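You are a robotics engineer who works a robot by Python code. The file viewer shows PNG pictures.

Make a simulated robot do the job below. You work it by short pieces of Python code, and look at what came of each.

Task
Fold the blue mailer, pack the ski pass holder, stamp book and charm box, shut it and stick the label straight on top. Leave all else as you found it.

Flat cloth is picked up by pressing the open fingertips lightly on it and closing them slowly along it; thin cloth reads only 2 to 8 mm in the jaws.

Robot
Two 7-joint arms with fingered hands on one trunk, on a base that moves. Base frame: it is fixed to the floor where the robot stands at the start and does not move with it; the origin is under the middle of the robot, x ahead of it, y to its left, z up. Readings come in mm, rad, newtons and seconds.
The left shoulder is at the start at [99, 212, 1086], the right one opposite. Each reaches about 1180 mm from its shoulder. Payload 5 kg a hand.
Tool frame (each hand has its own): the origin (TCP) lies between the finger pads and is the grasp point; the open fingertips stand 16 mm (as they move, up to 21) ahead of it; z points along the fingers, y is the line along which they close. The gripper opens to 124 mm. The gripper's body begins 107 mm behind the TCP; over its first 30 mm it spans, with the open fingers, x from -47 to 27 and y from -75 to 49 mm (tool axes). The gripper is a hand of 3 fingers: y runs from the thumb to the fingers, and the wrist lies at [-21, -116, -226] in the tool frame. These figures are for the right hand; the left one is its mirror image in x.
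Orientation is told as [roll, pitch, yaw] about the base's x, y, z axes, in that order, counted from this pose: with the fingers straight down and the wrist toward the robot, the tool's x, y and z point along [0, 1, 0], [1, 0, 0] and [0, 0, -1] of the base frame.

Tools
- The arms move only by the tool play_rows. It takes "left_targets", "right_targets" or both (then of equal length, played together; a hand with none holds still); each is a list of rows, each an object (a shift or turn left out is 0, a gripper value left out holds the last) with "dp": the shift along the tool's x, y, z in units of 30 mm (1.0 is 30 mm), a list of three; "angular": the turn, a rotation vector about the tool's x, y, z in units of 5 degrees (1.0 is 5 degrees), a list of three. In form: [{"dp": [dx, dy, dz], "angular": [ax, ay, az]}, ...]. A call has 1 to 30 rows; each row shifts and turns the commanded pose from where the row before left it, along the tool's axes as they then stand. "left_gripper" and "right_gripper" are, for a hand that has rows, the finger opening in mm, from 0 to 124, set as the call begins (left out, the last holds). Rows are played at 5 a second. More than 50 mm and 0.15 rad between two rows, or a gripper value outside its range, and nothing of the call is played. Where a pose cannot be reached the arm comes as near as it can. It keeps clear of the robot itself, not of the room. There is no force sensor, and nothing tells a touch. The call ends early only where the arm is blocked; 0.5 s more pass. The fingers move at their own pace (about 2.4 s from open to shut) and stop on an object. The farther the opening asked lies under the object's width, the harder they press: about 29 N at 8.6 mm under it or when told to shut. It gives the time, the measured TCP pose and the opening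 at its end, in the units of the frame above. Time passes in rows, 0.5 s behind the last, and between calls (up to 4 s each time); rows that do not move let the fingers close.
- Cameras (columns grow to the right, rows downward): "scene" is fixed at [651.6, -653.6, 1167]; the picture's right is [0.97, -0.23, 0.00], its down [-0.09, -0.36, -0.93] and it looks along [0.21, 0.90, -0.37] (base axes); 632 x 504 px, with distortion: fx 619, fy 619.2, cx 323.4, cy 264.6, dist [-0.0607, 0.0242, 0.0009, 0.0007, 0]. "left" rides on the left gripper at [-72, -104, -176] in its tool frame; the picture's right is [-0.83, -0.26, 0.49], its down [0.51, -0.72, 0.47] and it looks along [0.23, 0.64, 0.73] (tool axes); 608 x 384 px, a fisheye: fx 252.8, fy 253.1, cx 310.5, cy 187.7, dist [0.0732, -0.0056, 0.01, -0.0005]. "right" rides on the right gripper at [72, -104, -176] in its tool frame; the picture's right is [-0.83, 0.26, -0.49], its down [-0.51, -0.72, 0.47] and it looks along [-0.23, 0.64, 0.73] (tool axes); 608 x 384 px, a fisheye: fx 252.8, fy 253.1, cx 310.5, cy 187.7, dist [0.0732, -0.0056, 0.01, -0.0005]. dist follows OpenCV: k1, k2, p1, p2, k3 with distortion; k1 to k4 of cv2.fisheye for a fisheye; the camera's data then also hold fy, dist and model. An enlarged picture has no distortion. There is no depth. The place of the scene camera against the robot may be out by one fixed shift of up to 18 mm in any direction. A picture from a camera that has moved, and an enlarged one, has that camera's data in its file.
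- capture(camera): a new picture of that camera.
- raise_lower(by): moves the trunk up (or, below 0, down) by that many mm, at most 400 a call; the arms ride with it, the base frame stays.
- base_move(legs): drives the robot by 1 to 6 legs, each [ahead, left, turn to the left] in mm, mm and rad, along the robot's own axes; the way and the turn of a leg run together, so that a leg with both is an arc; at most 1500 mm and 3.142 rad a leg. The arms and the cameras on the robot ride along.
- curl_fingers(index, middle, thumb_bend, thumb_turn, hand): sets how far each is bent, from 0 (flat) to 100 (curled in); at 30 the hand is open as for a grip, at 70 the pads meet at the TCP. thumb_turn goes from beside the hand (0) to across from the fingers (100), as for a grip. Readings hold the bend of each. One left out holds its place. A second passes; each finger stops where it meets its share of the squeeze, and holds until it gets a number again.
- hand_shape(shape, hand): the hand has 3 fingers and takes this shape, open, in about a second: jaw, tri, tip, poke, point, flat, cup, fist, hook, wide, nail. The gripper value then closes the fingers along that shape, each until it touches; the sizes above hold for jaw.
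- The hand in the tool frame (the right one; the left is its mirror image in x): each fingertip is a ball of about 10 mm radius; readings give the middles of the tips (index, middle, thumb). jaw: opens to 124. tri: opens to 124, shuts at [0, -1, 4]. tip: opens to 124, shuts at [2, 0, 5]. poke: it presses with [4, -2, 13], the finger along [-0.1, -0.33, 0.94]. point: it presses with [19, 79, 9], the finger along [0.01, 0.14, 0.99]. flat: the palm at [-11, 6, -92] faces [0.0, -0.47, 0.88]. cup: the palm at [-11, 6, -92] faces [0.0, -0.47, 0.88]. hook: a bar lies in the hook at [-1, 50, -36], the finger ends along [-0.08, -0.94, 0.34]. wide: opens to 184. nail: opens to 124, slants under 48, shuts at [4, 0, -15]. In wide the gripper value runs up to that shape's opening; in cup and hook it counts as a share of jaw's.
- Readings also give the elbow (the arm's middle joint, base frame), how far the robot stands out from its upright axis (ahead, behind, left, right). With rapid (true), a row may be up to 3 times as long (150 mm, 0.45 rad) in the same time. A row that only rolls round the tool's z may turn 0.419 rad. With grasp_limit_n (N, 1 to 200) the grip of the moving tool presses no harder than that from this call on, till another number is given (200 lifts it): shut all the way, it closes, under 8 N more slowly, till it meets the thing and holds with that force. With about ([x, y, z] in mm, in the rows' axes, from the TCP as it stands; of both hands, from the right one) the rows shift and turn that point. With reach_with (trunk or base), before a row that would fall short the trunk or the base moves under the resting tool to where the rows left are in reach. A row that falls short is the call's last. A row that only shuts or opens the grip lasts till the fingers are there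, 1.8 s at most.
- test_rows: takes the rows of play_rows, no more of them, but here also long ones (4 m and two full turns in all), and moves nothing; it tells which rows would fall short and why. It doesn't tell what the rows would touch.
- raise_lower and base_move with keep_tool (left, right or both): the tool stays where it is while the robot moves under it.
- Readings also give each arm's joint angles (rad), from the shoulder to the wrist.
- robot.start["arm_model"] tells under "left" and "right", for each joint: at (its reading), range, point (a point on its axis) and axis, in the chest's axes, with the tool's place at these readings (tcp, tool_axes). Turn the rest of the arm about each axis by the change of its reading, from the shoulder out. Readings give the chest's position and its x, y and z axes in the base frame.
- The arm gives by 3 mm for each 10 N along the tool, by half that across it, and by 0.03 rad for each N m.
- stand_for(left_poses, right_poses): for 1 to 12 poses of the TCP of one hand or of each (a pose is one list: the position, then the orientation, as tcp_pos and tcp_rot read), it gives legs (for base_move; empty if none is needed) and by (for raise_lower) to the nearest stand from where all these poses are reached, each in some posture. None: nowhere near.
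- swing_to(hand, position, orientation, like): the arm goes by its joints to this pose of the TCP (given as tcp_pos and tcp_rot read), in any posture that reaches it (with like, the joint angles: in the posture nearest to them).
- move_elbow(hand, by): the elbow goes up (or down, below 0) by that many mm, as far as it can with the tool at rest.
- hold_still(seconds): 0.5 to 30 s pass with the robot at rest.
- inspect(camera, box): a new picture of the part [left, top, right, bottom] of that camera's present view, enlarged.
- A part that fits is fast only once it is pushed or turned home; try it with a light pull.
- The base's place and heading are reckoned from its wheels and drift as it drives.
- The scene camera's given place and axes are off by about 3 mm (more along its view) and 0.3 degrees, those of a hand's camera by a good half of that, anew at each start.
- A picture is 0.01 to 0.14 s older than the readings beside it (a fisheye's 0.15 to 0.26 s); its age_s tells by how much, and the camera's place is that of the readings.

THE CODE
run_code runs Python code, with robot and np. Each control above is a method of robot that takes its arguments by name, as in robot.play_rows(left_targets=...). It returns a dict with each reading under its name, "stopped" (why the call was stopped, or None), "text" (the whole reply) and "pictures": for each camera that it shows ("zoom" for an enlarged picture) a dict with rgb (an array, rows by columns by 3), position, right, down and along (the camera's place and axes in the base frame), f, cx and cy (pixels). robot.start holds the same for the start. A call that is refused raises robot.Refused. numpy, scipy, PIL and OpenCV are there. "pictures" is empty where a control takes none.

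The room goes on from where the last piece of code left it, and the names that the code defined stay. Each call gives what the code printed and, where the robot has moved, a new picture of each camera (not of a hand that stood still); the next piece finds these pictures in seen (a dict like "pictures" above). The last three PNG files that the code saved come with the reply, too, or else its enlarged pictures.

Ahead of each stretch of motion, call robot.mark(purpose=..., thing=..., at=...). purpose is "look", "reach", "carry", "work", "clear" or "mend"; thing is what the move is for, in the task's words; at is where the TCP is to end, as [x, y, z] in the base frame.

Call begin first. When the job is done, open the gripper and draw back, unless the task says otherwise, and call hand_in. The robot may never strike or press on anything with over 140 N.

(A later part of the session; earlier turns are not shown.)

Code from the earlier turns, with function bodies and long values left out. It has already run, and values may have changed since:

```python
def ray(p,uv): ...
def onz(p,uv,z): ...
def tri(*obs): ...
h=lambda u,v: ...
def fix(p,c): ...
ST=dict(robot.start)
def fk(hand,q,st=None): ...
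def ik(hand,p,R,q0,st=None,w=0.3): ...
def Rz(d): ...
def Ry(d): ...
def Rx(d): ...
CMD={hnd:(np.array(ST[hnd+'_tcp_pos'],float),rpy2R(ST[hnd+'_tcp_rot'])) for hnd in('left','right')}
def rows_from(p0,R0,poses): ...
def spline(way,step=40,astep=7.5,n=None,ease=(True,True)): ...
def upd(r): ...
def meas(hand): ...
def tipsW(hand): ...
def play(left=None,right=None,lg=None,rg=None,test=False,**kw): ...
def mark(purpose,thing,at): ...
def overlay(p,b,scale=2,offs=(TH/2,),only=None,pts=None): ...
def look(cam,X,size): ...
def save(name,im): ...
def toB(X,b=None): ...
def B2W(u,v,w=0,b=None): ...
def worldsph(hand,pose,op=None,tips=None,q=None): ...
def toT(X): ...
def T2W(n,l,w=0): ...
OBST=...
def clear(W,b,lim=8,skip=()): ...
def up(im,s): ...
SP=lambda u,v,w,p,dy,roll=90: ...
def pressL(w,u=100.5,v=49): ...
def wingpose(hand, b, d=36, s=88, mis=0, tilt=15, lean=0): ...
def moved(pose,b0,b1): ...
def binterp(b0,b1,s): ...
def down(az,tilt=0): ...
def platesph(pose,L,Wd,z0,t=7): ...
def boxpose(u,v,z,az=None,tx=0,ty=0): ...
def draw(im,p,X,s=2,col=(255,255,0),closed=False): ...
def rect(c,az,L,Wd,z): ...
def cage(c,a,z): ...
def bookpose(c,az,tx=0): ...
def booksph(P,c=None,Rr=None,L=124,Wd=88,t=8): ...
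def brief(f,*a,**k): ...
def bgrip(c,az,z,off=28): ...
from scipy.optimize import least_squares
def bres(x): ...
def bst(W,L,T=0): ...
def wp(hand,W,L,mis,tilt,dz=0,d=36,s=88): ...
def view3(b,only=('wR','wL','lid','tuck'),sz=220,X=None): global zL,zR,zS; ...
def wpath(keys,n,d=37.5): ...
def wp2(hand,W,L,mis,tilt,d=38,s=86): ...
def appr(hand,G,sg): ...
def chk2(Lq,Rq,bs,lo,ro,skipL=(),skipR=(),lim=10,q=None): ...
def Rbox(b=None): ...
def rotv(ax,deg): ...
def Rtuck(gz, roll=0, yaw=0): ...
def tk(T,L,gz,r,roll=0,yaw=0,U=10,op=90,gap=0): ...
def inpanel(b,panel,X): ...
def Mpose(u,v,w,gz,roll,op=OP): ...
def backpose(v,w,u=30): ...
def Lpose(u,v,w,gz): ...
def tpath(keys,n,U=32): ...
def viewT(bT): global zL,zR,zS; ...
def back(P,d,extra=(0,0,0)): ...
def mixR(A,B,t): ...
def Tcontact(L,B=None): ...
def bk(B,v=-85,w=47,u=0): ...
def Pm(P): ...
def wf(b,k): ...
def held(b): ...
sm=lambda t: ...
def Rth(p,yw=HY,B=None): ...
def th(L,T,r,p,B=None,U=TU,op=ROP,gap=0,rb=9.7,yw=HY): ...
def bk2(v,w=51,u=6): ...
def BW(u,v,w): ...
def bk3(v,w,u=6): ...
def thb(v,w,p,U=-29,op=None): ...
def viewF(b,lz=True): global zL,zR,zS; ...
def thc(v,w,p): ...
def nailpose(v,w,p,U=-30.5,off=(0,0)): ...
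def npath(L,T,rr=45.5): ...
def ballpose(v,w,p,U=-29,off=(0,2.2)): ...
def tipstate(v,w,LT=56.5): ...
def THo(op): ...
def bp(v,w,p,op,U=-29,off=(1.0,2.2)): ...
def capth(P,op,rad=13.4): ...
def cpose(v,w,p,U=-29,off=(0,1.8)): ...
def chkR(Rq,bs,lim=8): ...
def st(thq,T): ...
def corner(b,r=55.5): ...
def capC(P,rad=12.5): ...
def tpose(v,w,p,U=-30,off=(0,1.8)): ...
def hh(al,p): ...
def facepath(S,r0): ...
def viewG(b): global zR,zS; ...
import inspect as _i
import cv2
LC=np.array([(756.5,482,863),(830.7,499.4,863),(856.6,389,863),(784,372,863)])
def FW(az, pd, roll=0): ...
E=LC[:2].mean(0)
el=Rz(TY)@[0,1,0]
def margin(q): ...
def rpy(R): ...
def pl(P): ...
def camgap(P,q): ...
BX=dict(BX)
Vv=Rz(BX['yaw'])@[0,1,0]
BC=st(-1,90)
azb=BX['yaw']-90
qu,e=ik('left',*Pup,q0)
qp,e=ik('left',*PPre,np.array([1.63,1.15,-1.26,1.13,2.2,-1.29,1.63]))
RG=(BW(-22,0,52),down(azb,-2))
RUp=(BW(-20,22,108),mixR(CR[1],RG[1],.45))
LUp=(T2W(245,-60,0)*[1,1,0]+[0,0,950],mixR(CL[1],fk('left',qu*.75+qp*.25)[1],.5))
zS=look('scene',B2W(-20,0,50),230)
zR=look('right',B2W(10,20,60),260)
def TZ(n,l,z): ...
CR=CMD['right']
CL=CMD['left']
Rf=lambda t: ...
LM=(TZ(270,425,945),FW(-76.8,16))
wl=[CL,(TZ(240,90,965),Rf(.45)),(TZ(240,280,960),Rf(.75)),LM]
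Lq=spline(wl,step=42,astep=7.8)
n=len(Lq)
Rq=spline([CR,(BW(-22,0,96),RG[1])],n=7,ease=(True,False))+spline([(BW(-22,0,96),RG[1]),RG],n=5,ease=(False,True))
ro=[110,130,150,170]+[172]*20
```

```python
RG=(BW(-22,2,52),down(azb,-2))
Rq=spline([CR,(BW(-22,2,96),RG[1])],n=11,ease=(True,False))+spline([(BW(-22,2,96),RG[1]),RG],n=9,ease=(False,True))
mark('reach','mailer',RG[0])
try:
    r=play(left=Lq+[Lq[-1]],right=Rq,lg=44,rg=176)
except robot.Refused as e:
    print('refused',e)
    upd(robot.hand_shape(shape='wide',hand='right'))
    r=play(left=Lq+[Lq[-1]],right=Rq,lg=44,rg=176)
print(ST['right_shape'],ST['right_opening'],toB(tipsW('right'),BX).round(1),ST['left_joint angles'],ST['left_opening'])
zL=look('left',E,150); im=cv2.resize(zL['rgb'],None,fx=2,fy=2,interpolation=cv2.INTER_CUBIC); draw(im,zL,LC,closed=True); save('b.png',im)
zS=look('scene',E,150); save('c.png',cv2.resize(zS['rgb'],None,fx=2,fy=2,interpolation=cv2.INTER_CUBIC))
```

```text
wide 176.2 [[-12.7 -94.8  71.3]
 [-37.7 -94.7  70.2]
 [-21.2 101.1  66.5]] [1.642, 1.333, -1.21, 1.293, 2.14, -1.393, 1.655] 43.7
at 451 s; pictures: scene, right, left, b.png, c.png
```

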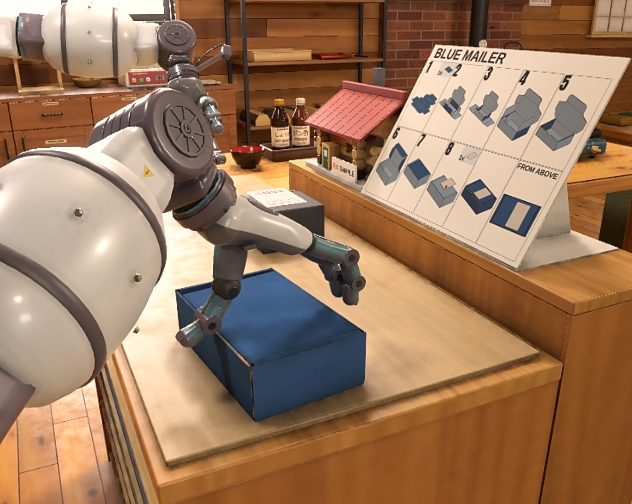

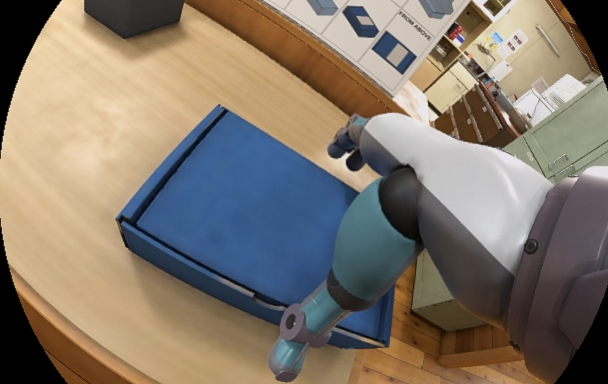

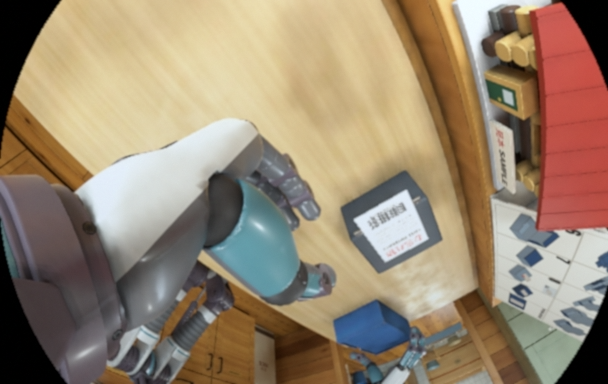

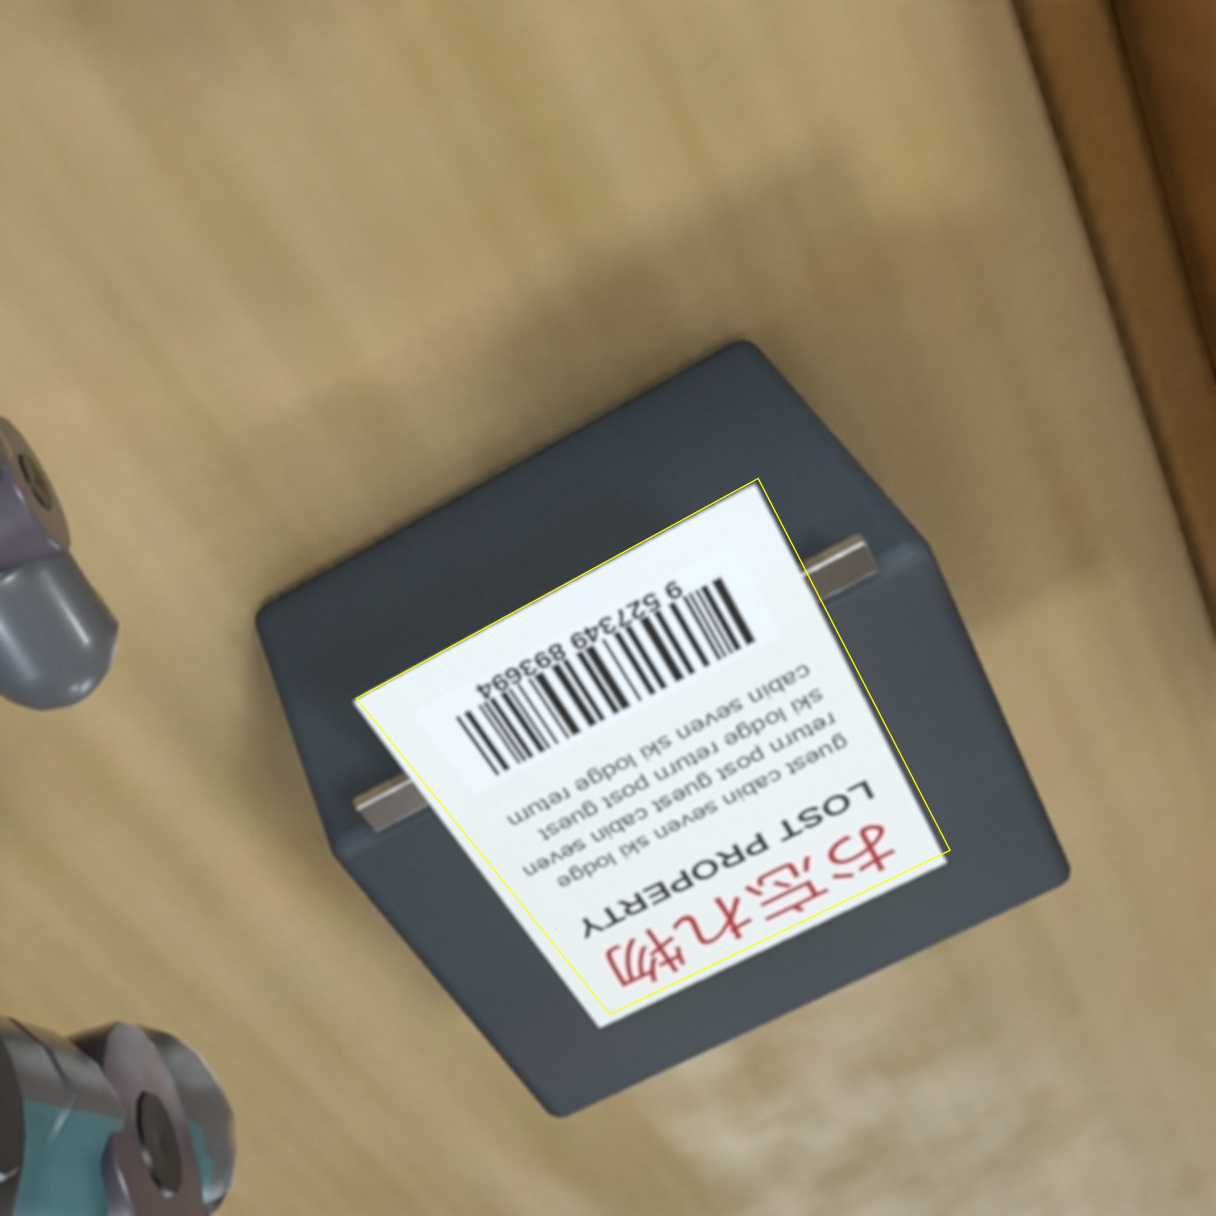

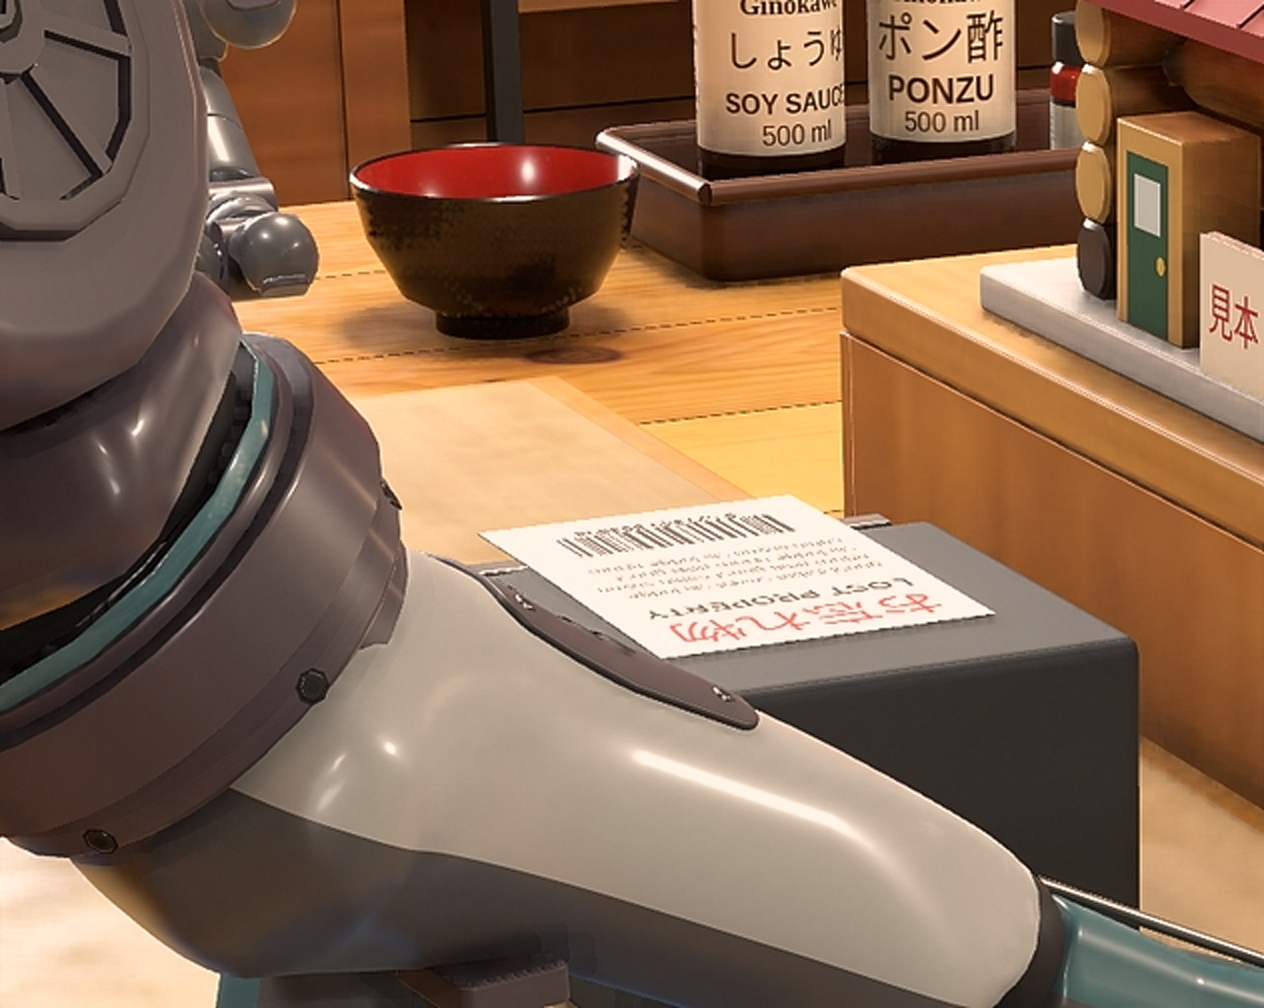

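```python
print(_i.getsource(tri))
pL=[(353,701),(756,483),(947,862),(600,1028)]
pS=[(479,532),(790,495),(995,614),(668,658)]
for a,b_ in zip(pL,pS):
    o=tri([(zL,h(*a)),(zS,h(*b_))]) if True else None
    print(o)
# label pose from the left camera alone (known size 76 x 114, level)
def labpts(x,W=76,Ln=114):
    R=Rz(x[3])@Rx(x[4] if len(x)>4 else 0)@Ry(x[5] if len(x)>5 else 0)
    return np.array([[-W/2,Ln/2,0],[W/2,Ln/2,0],[W/2,-Ln/2,0],[-W/2,-Ln/2,0]])@R.T+x[:3]
def fitlab(obs,x0,**k):
    def f(x):
        X=labpts(x,**k); return np.concatenate([np.cross(ray(p,h(*px))[0],X[i]-p['position']) for p,i,px in obs])
    s=least_squares(f,np.array(x0,float)); print(s.x.round(1),'res',np.linalg.norm(s.fun.reshape(-1,3),axis=1).round(1)); return s.x
xl=fitlab([(zL,i,p) for i,p in enumerate(pL)],[807,435,863,13])
xb=fitlab([(zL,i,p) for i,p in enumerate(pL)]+[(zS,i,p) for i,p in enumerate(pS)],[807,435,863,13])
print(toT(labpts(xl)).round(1),toT(labpts(xb)).round(1))
for px in ((340,858),(925,545),(1068,878),(556,1116),(353,803),(862,535)): print(toT(onz(zL,h(*px),862)).round(1))
for px in ((257,618),(745,340)): print('base',toT(onz(zL,h(*px),789)).round(1))
```

```text
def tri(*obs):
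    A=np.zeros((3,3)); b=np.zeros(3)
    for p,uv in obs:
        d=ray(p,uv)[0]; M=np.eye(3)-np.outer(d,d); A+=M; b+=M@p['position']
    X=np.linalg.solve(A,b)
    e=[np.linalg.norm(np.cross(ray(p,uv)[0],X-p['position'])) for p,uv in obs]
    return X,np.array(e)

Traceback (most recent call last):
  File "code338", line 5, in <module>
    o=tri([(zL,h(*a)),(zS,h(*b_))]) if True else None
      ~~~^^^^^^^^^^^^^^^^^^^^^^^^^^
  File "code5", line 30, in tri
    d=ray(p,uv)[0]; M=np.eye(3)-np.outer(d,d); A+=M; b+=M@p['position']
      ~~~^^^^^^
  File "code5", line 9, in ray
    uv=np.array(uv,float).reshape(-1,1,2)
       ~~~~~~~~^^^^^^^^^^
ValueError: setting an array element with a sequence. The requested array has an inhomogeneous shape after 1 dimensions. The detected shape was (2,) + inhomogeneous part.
at 451 s; pictures: none, as the robot has not moved
```

```python
for a,b_ in zip(pL,pS):
    X,e=tri((zL,h(*a)),(zS,h(*b_))); print(toT(X).round(1),e.round(1))
def labpts(x,W=76,Ln=114):
    R=Rz(x[3])@Rx(x[4] if len(x)>4 else 0)@Ry(x[5] if len(x)>5 else 0)
    return np.array([[-W/2,Ln/2,0],[W/2,Ln/2,0],[W/2,-Ln/2,0],[-W/2,-Ln/2,0]])@R.T+x[:3]
def fitlab(obs,x0,**k):
    def f(x):
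        X=labpts(x,**k); return np.concatenate([np.cross(ray(p,h(*px))[0],X[i]-p['position']) for p,i,px in obs])
    s=least_squares(f,np.array(x0,float)); print(s.x.round(1),'res',np.linalg.norm(s.fun.reshape(-1,3),axis=1).round(1)); return s.x
xl=fitlab([(zL,i,p) for i,p in enumerate(pL)],[807,435,863,13])
xb=fitlab([(zL,i,p) for i,p in enumerate(pL)]+[(zS,i,p) for i,p in enumerate(pS)],[807,435,863,13])
print(toT(labpts(xl)).round(1),toT(labpts(xb)).round(1))
for px in ((340,858),(925,545),(1068,878),(556,1116),(353,803),(862,535)): print(toT(onz(zL,h(*px),862)).round(1))
for px in ((257,618),(745,340)): print('base',toT(onz(zL,h(*px),789)).round(1))
pS0=fix(robot.capture(camera='scene')['pictures']['scene'],'scene'); pL0=fix(robot.capture(camera='left')['pictures']['left'],'left')
for a,b_ in (((532,10),(305,121)),((538,228),(357,141))):
    X,e=tri((pL0,a),(pS0,b_)); print('roof',toT(X).round(),e.round(1))
```

```text
[[294.8 343.8 862.6]] [0.2 0.2]
[[370.9 343.3 862.3]] [0.3 0.3]
[[369.9 228.6 863.3]] [0.2 0.2]
[[294.3 228.4 863.3]] [0.7 0.7]
[805.3 436.5 865.4  12.7] res [0.3 0.3 0.2 0.3]
[806.  433.5 862.9  13. ] res [0.7 0.6 0.7 0.8 0.2 0.6 0.4 1.1]
[[294.9 346.5 865.4]
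 [370.9 345.9 865.4]
 [370.  231.9 865.4]
 [294.  232.5 865.4]] [[294.7 343.3 862.9]
 [370.7 343.  862.9]
 [370.3 229.  862.9]
 [294.3 229.3 862.9]]
[[274.  309.5 862. ]]
[[391.1 310.7 862. ]]
[[389.7 204.  862. ]]
[[273.6 205.2 862. ]]
[[282.8 320.9 862. ]]
[[382.6 320.2 862. ]]
base [[273.5 308.6 789. ]]
base [[391.  308.8 789. ]]
roof [[494. 507. 958.]] [1.1 1.1]
roof [[490. 263. 957.]] [2. 2.]
at 451 s; pictures: none, as the robot has not moved
```

```python
OBST['disp']=((273,392),(204,311),(780,863)); OBST['bar']=((282,383),(310,321),(857,863)); OBST['cabin']=((470,640),(215,515),(860,1030))
RLb=FW(13.0-90,8); PINCH=np.array([0,0,6.])
LG=(TZ(332.8,334,862.6)-RLb@PINCH,RLb)
LP=(LG[0]+el*42+[0,0,6],RLb)
CL=CMD['left']
Lq=spline([CL,(TZ(312,412,895),FW(-77,11)),LP],step=24,astep=5); print(len(Lq))
ql=np.array(ST['left_joint angles'])
for P in Lq+[LG]:
    ql,e=ik('left',*P,ql); print(clear(worldsph('left',P,32,q=ql),None,15),round(e,1))
print(robot.test_rows(left_targets=rows_from(*CL,Lq+[LG]))['text'])
```

```text
7
{} 0.0
{} 0.0
{} 0.0
{} 0.0
{} 0.0
{} 0.0
{} 0.0
{'mat:middle': 12, 'disp:index': 17, 'disp:middle': 17, 'disp:thumb': 23} 0.0
every row is in reach
left fingertips at the last pose, as now bent (base frame): [[802.0, 487.0, 831.0], [779.0, 482.0, 830.0], [796.0, 478.0, 894.0]]
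at 451 s; pictures: scene
```

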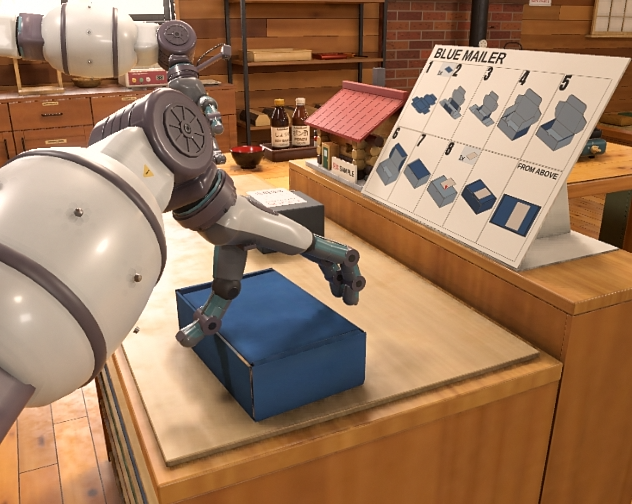

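```python
mark('reach','label',LP[0])
r=play(left=Lq+[Lq[-1]],right=[CMD['right']],lg=32,rg=128,grasp_limit_n=6)
print(ST['right_opening'],toB(tipsW('right'),BX).round(1),ST['left_opening'],toT(tipsW('left')).round(1),(meas('left')[0]-CMD['left'][0]).round(1))
zL=look('left',E,150); im=cv2.resize(zL['rgb'],None,fx=2,fy=2,interpolation=cv2.INTER_CUBIC); draw(im,zL,labpts(xb),closed=True); save('b.png',im)
zS=look('scene',B2W(-20,0,50),250); save('c.png',overlay(zS,BC,only=('lid','front','oR'),offs=(-1.4,),pts=tipsW('right')))
```

```text
137.3 [[-12.2 -73.1  54.5]
 [-37.6 -71.9  53.6]
 [-21.6  84.3  56.3]] 33.8 [[341.3 380.4 843.5]
 [316.  380.4 843.4]
 [331.3 374.9 895.1]] [-0.4 -0.4 -0.4]
at 454 s; pictures: scene, right, left, b.png, c.png
```

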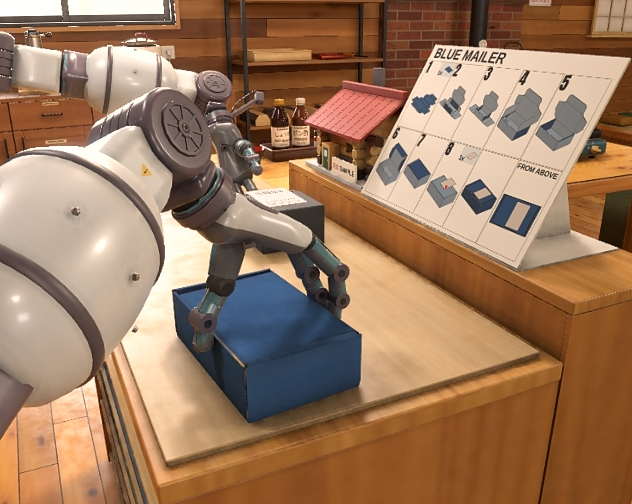

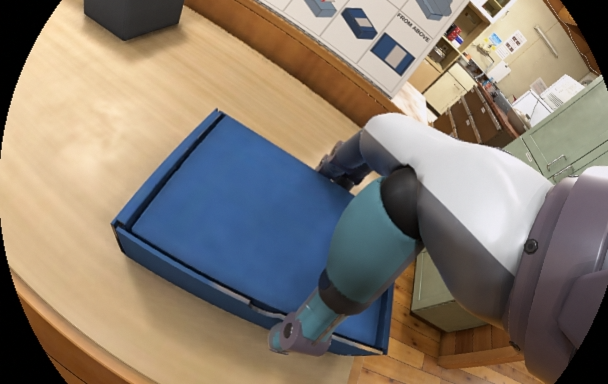

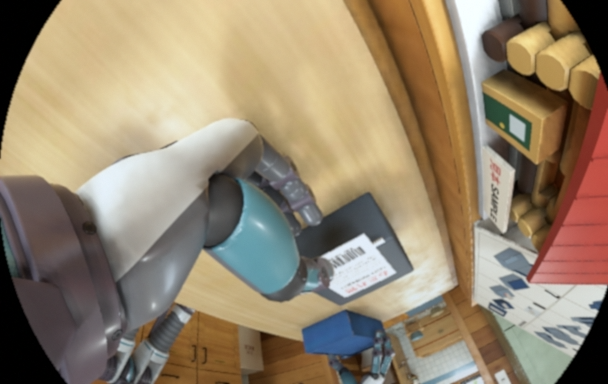

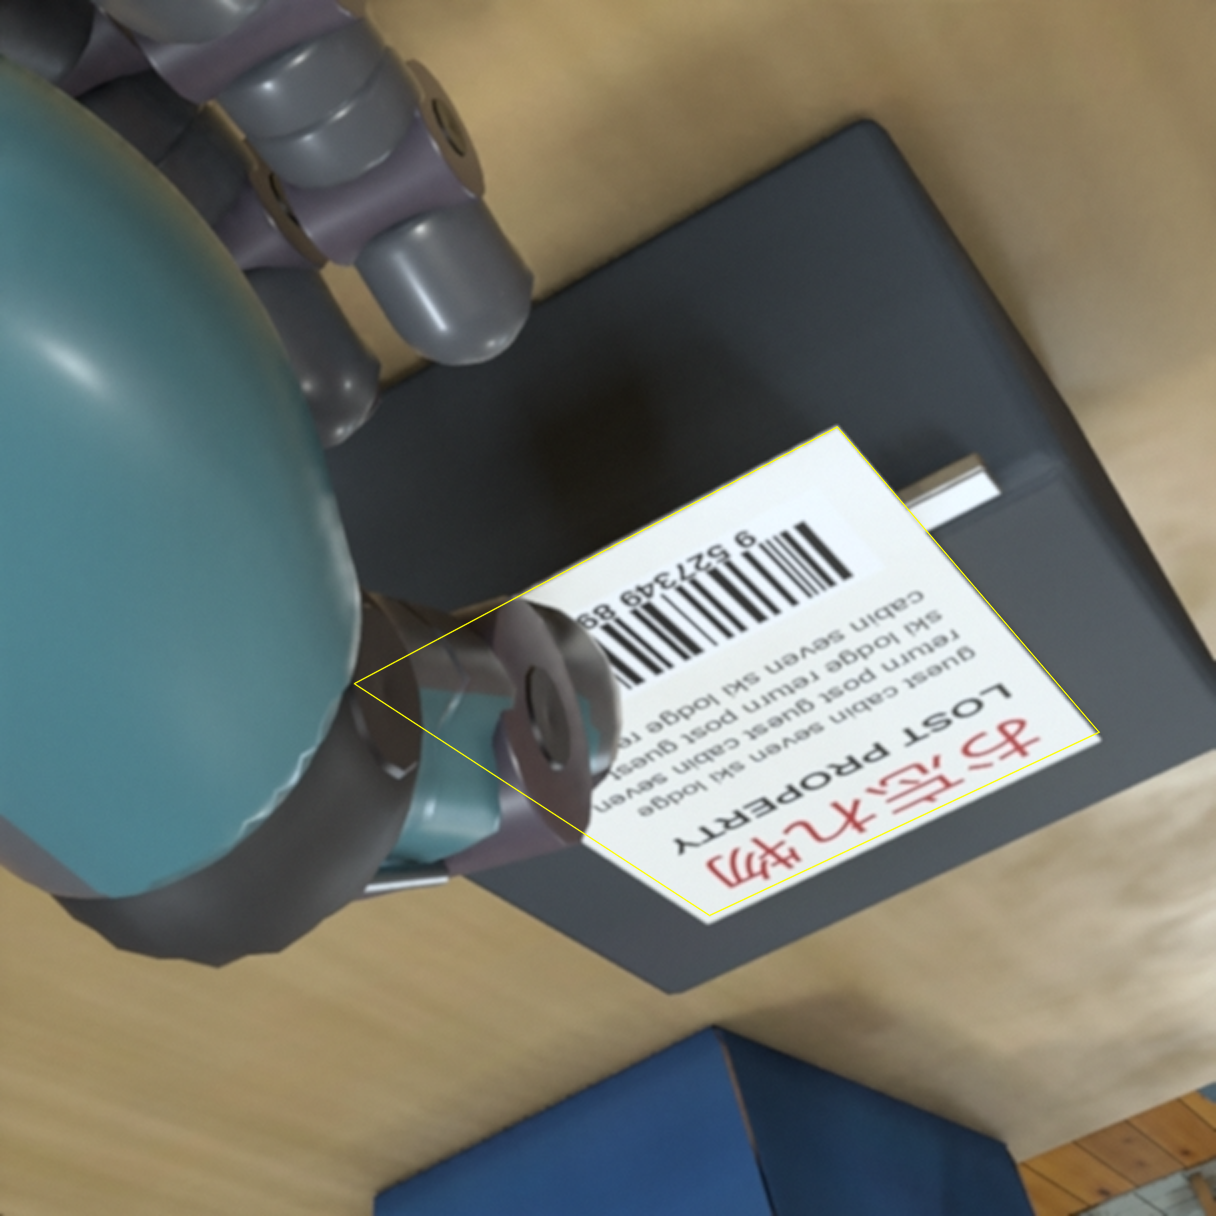

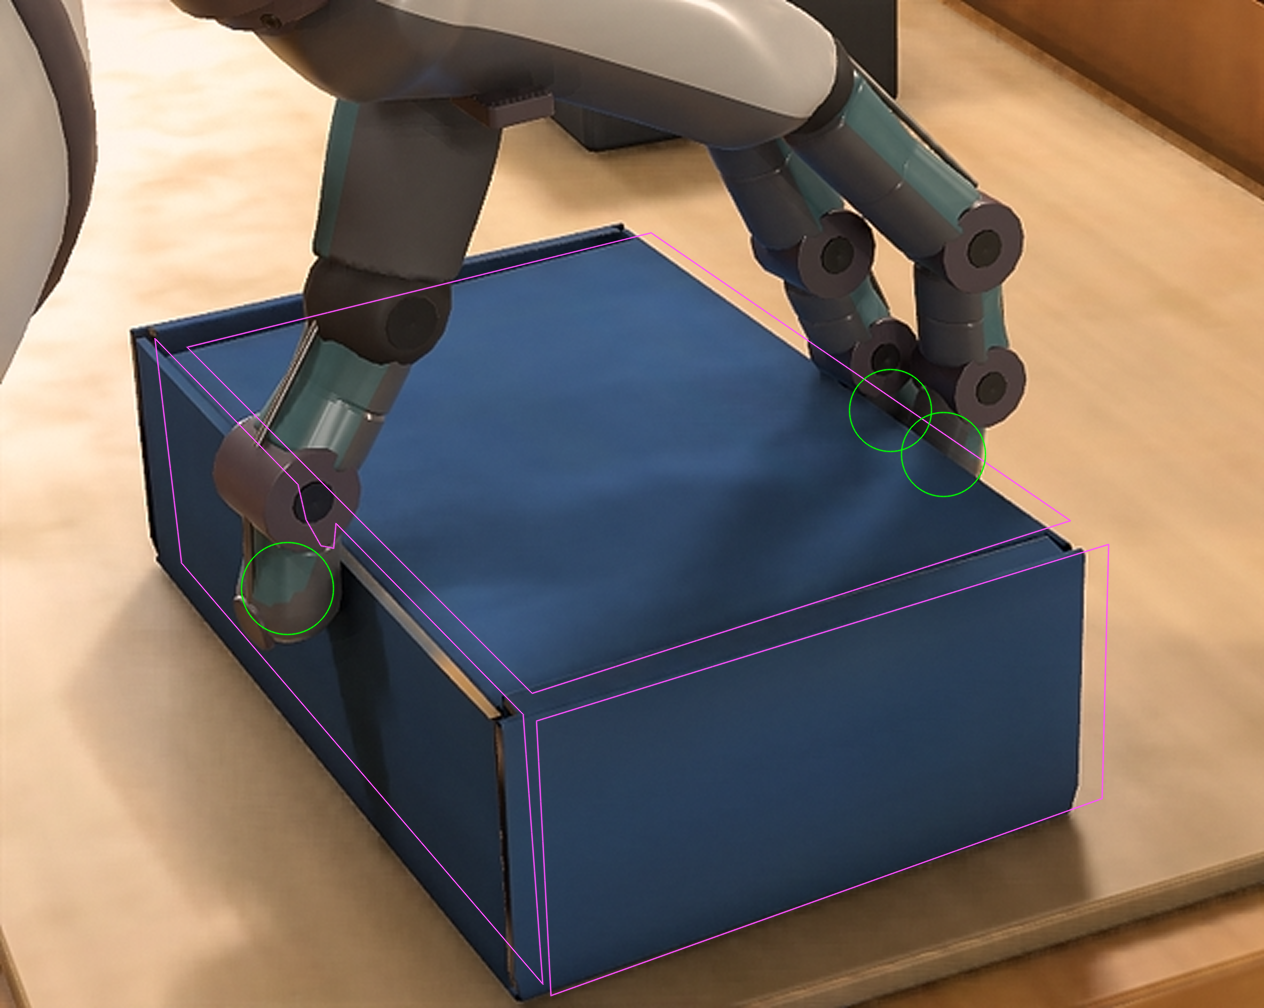

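```python
CR=CMD['right']; c0=BW(0,6.5,0); c1=T2W(172,-30); c1[2]=c0[2]; dy=193.0-BX['yaw']
def turn(t): Q=Rz(dy*t); return (c0+(c1-c0)*t+Q@(CR[0]-c0),Q@CR[1])
v=np.array([.35,.7]+[1]*11+[.75,.45,.2]); ts=np.cumsum(v)/v.sum(); Rq=[turn(t) for t in ts]; print(dy/v.sum())
Lq=spline([CMD['left'],LG],n=10)
tt=robot.test_rows(left_targets=rows_from(*CMD['left'],Lq+[Lq[-1]]*6),right_targets=rows_from(*CR,Rq))['text']; print(tt)
if 'every row' in tt:
    mark('carry','mailer',Rq[-1][0])
    r=play(left=Lq,right=Rq+[Rq[-1]])
    BX=dict(BX,x=float(c1[0]),y=float(c1[1]),yaw=193.0); BC=st(-1.5,90)
    Uv=Rz(BX['yaw'])@[1,0,0]; Vv=Rz(BX['yaw'])@[0,1,0]
    print(ST['right_opening'],toB(tipsW('right'),BX).round(1),ST['left_opening'],toT(tipsW('left')).round(1),(meas('left')[0]-CMD['left'][0]).round(1))
    zL=look('left',E,130); im=cv2.resize(zL['rgb'],None,fx=2,fy=2,interpolation=cv2.INTER_CUBIC); draw(im,zL,labpts(xb),closed=True); save('b.png',im)
    zS=look('scene',B2W(0,0,50),230); save('c.png',overlay(zS,BC,only=('lid','front','oL'),offs=(-1.4,),pts=tipsW('right')))
    zS2=look('scene',E,90); save('a.png',overlay(zS2,None,pts=tipsW('left')))
```

```text
6.260250133060999
every row is in reach
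left fingertips at the last pose, as now bent (base frame): [[802.0, 486.0, 837.0], [779.0, 481.0, 837.0], [796.0, 479.0, 888.0]]
right fingertips at the last pose, as now bent (base frame): [[717.0, 169.0, 841.0], [742.0, 171.0, 840.0], [761.0, 17.0, 844.0]]
135.4 [[-14.  -76.4  52.8]
 [-38.5 -75.2  52.5]
 [-23.2  80.7  56. ]] 33.8 [[342.6 339.7 836.7]
 [317.3 339.8 836.6]
 [332.6 334.2 888.3]] [ 0.5  1.2 -1.2]
at 457 s; pictures: scene, right, left, b.png, c.png, a.png
```

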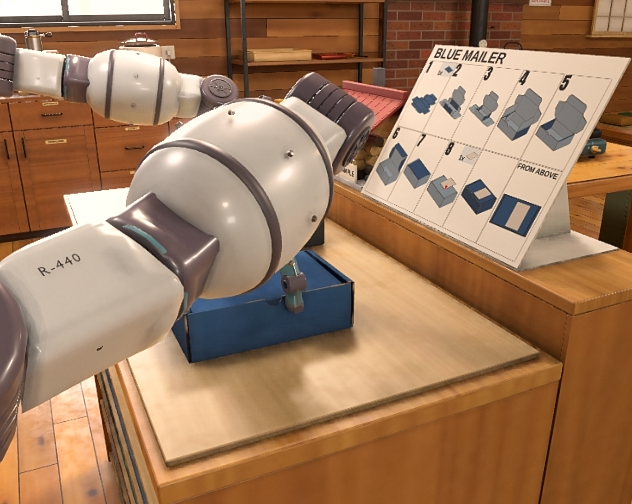

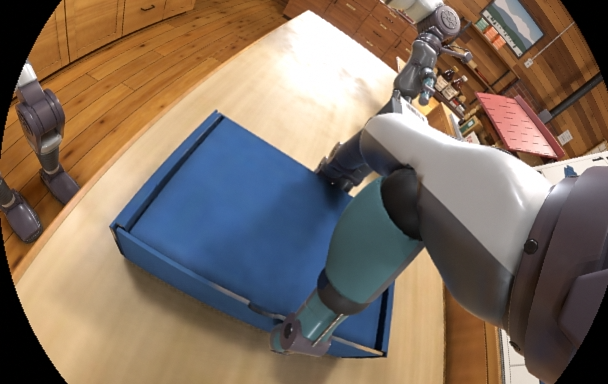

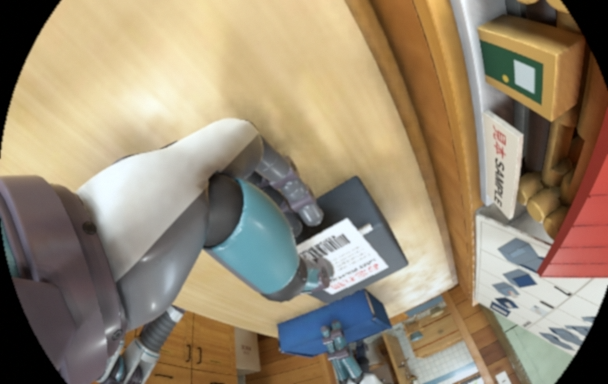

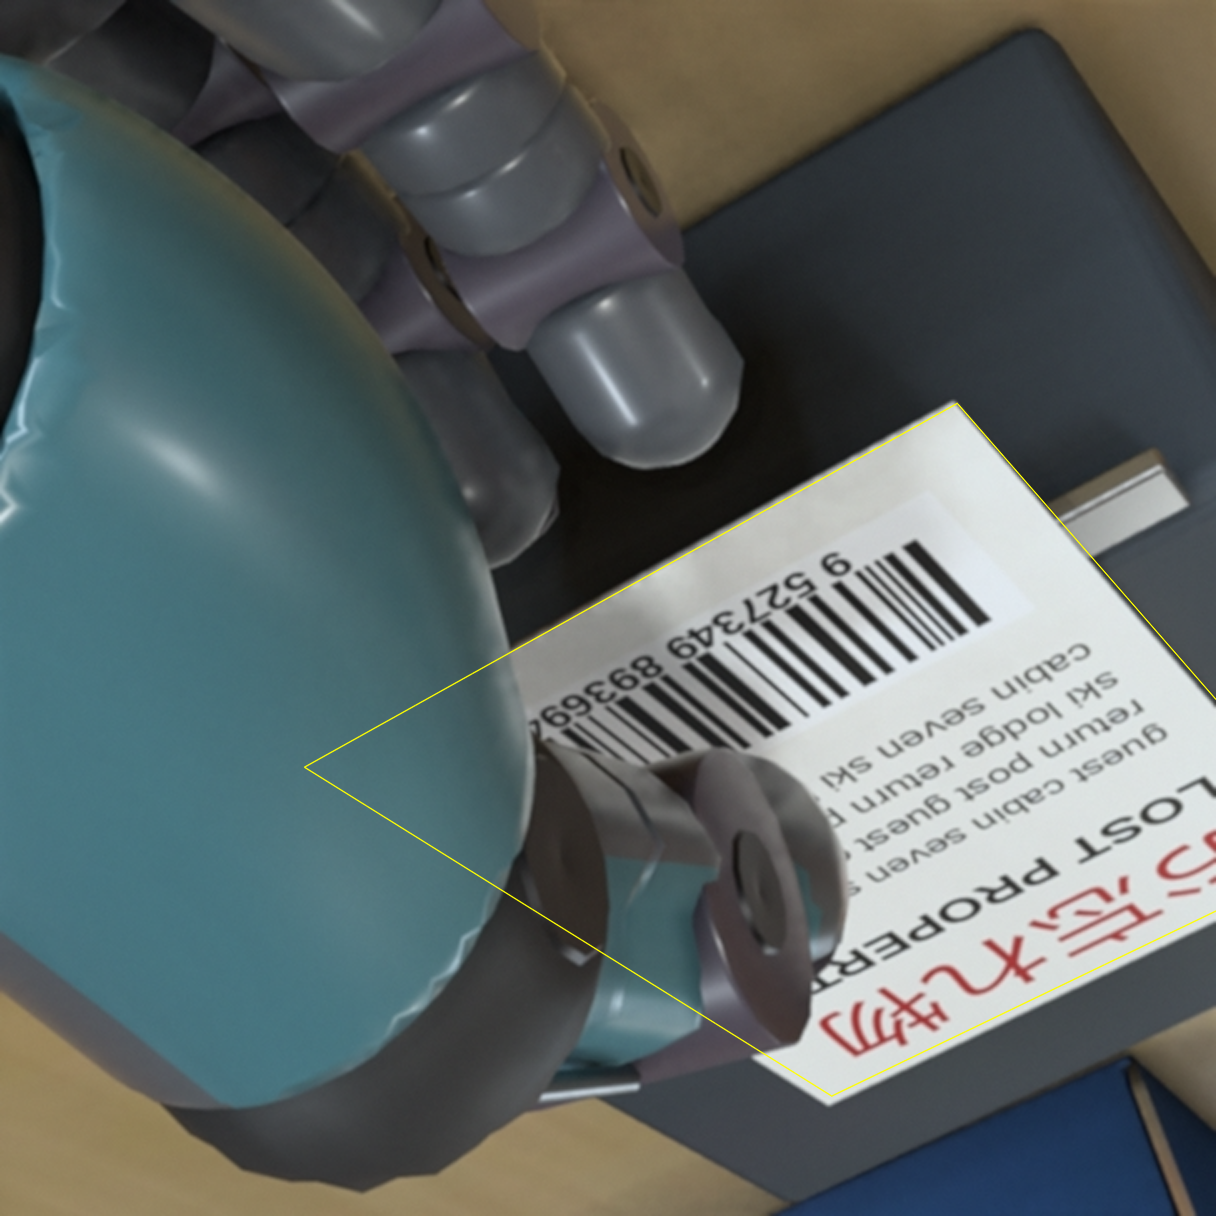

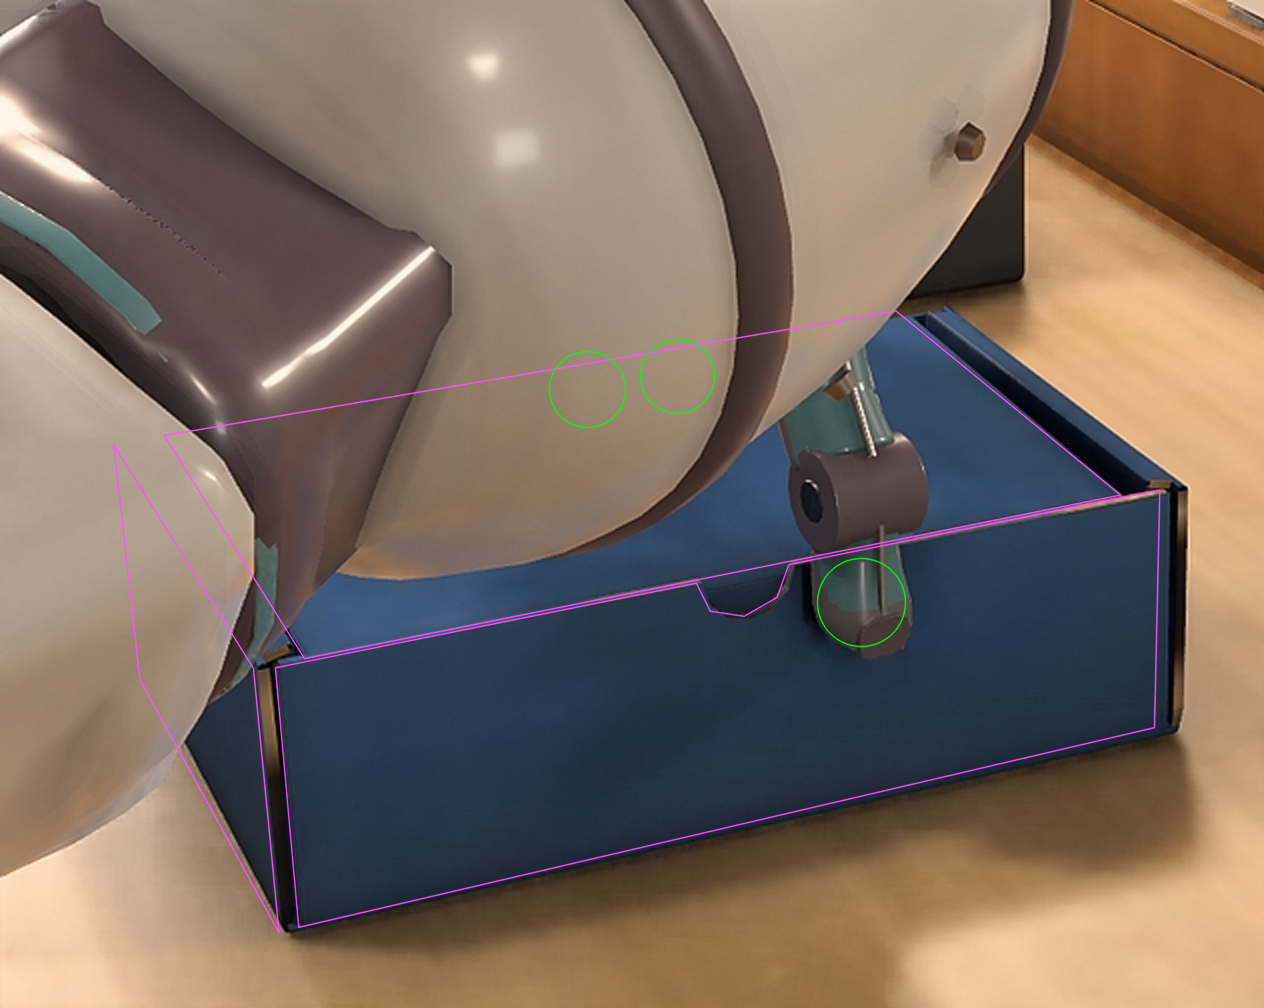

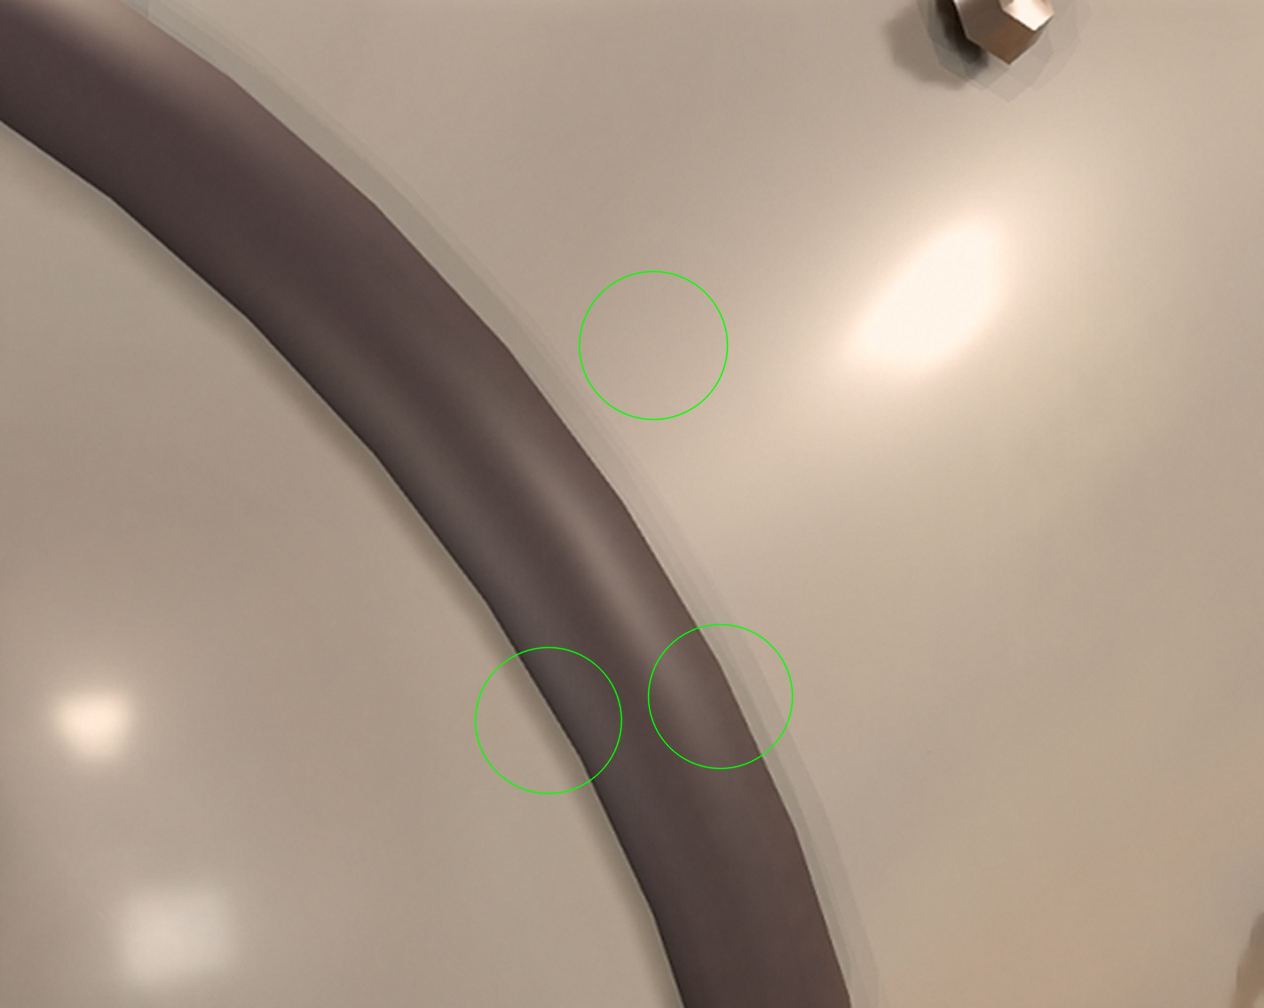

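```python
CR=CMD['right']; CL=CMD['left']
LG2=(CL[0]-el*3.7,CL[1])
RW=(BW(-5,105,150),down(52))
Rq=[CR,CR]+spline([CR,(CR[0]+[0,0,42],CR[1]),(BW(-14,45,138),down(80)),RW],step=26,astep=7)
print(len(Rq)); 
chk2([LG2],Rq,BC,0,[150,168,172],lim=10)
```

```text
13
0 L {'disp:index': 11, 'disp:middle': 11, 'disp:thumb': 12, 'bar:index': 2, 'bar:middle': 2, 'bar:thumb': 3} R {'front:thumb': -6, 'lid:thumb': -1, 'tuck:thumb': -1} (267, 'middle', 'middle') 
1 L {'disp:index': 11, 'disp:middle': 11, 'disp:thumb': 12, 'bar:index': 2, 'bar:middle': 2, 'bar:thumb': 3} R {'front:thumb': 1, 'lid:thumb': 6, 'tuck:thumb': 6} (260, 'middle', 'middle') 
2 L {'disp:index': 11, 'disp:middle': 11, 'disp:thumb': 12, 'bar:index': 2, 'bar:middle': 2, 'bar:thumb': 3} R {} (260, 'middle', 'middle') 
3 L {'disp:index': 11, 'disp:middle': 11, 'disp:thumb': 12, 'bar:index': 2, 'bar:middle': 2, 'bar:thumb': 3} R {} (264, 'middle', 'middle') 
4 L {'disp:index': 11, 'disp:middle': 11, 'disp:thumb': 12, 'bar:index': 2, 'bar:middle': 2, 'bar:thumb': 3} R {} (270, 'thumb', 'middle') 
5 L {'disp:index': 11, 'disp:middle': 11, 'disp:thumb': 12, 'bar:index': 2, 'bar:middle': 2, 'bar:thumb': 3} R {} (285, 'thumb', 'middle') 
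6 L {'disp:index': 11, 'disp:middle': 11, 'disp:thumb': 12, 'bar:index': 2, 'bar:middle': 2, 'bar:thumb': 3} R {} (306, 'thumb', 'middle') 
7 L {'disp:index': 11, 'disp:middle': 11, 'disp:thumb': 12, 'bar:index': 2, 'bar:middle': 2, 'bar:thumb': 3} R {} (324, 'thumb', 'index') 
8 L {'disp:index': 11, 'disp:middle': 11, 'disp:thumb': 12, 'bar:index': 2, 'bar:middle': 2, 'bar:thumb': 3} R {} (339, 'thumb', 'index') 
9 L {'disp:index': 11, 'disp:middle': 11, 'disp:thumb': 12, 'bar:index': 2, 'bar:middle': 2, 'bar:thumb': 3} R {} (356, 'thumb', 'index') 
10 L {'disp:index': 11, 'disp:middle': 11, 'disp:thumb': 12, 'bar:index': 2, 'bar:middle': 2, 'bar:thumb': 3} R {} (374, 'thumb', 'index') 
11 L {'disp:index': 11, 'disp:middle': 11, 'disp:thumb': 12, 'bar:index': 2, 'bar:middle': 2, 'bar:thumb': 3} R {} (388, 'thumb', 'index') 
12 L {'disp:index': 11, 'disp:middle': 11, 'disp:thumb': 12, 'bar:index': 2, 'bar:middle': 2, 'bar:thumb': 3} R {} (395, 'thumb', 'index') 
ql [1.57, 1.11, -1.21, 1.09, 2.22, -1.3, 1.56] qr [1.53, 0.57, -0.92, 1.81, 1.11, -1.32, 0.09]
at 457 s; pictures: none, as the robot has not moved
```

```python
mark('reach','label',LG2[0])
r=play(left=[LG2],right=Rq+[Rq[-1]],lg=0,rg=170,grasp_limit_n=10)
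print(ST['left_opening'],ST['left_fingertips'],toT(tipsW('left')).round(1),(meas('left')[0]-CMD['left'][0]).round(1))
zL=look('left',E-el*30,130); im=cv2.resize(zL['rgb'],None,fx=2,fy=2,interpolation=cv2.INTER_CUBIC); draw(im,zL,labpts(xb),closed=True); save('b.png',im)
zR=look('right',B2W(0,0,60),230); save('c.png',overlay(zR,BC,only=('lid','front','oL','oR'),offs=(-1.4,)))
zS2=look('scene',E-el*30,100); im=overlay(zS2,None,pts=tipsW('left')); draw(im,zS2,labpts(xb),closed=True); save('a.png',im)
```

```text
0.0 [[-9.3, 4.9, 4.4], [15.4, 4.9, 3.7], [-0.5, -10.6, 3.4]] [[342.1 331.6 856.9]
 [317.4 332.3 856.9]
 [333.2 330.4 872.3]] [ 0.2 -1.  -1.1]
at 460 s; pictures: scene, right, left, b.png, c.png, a.png
```

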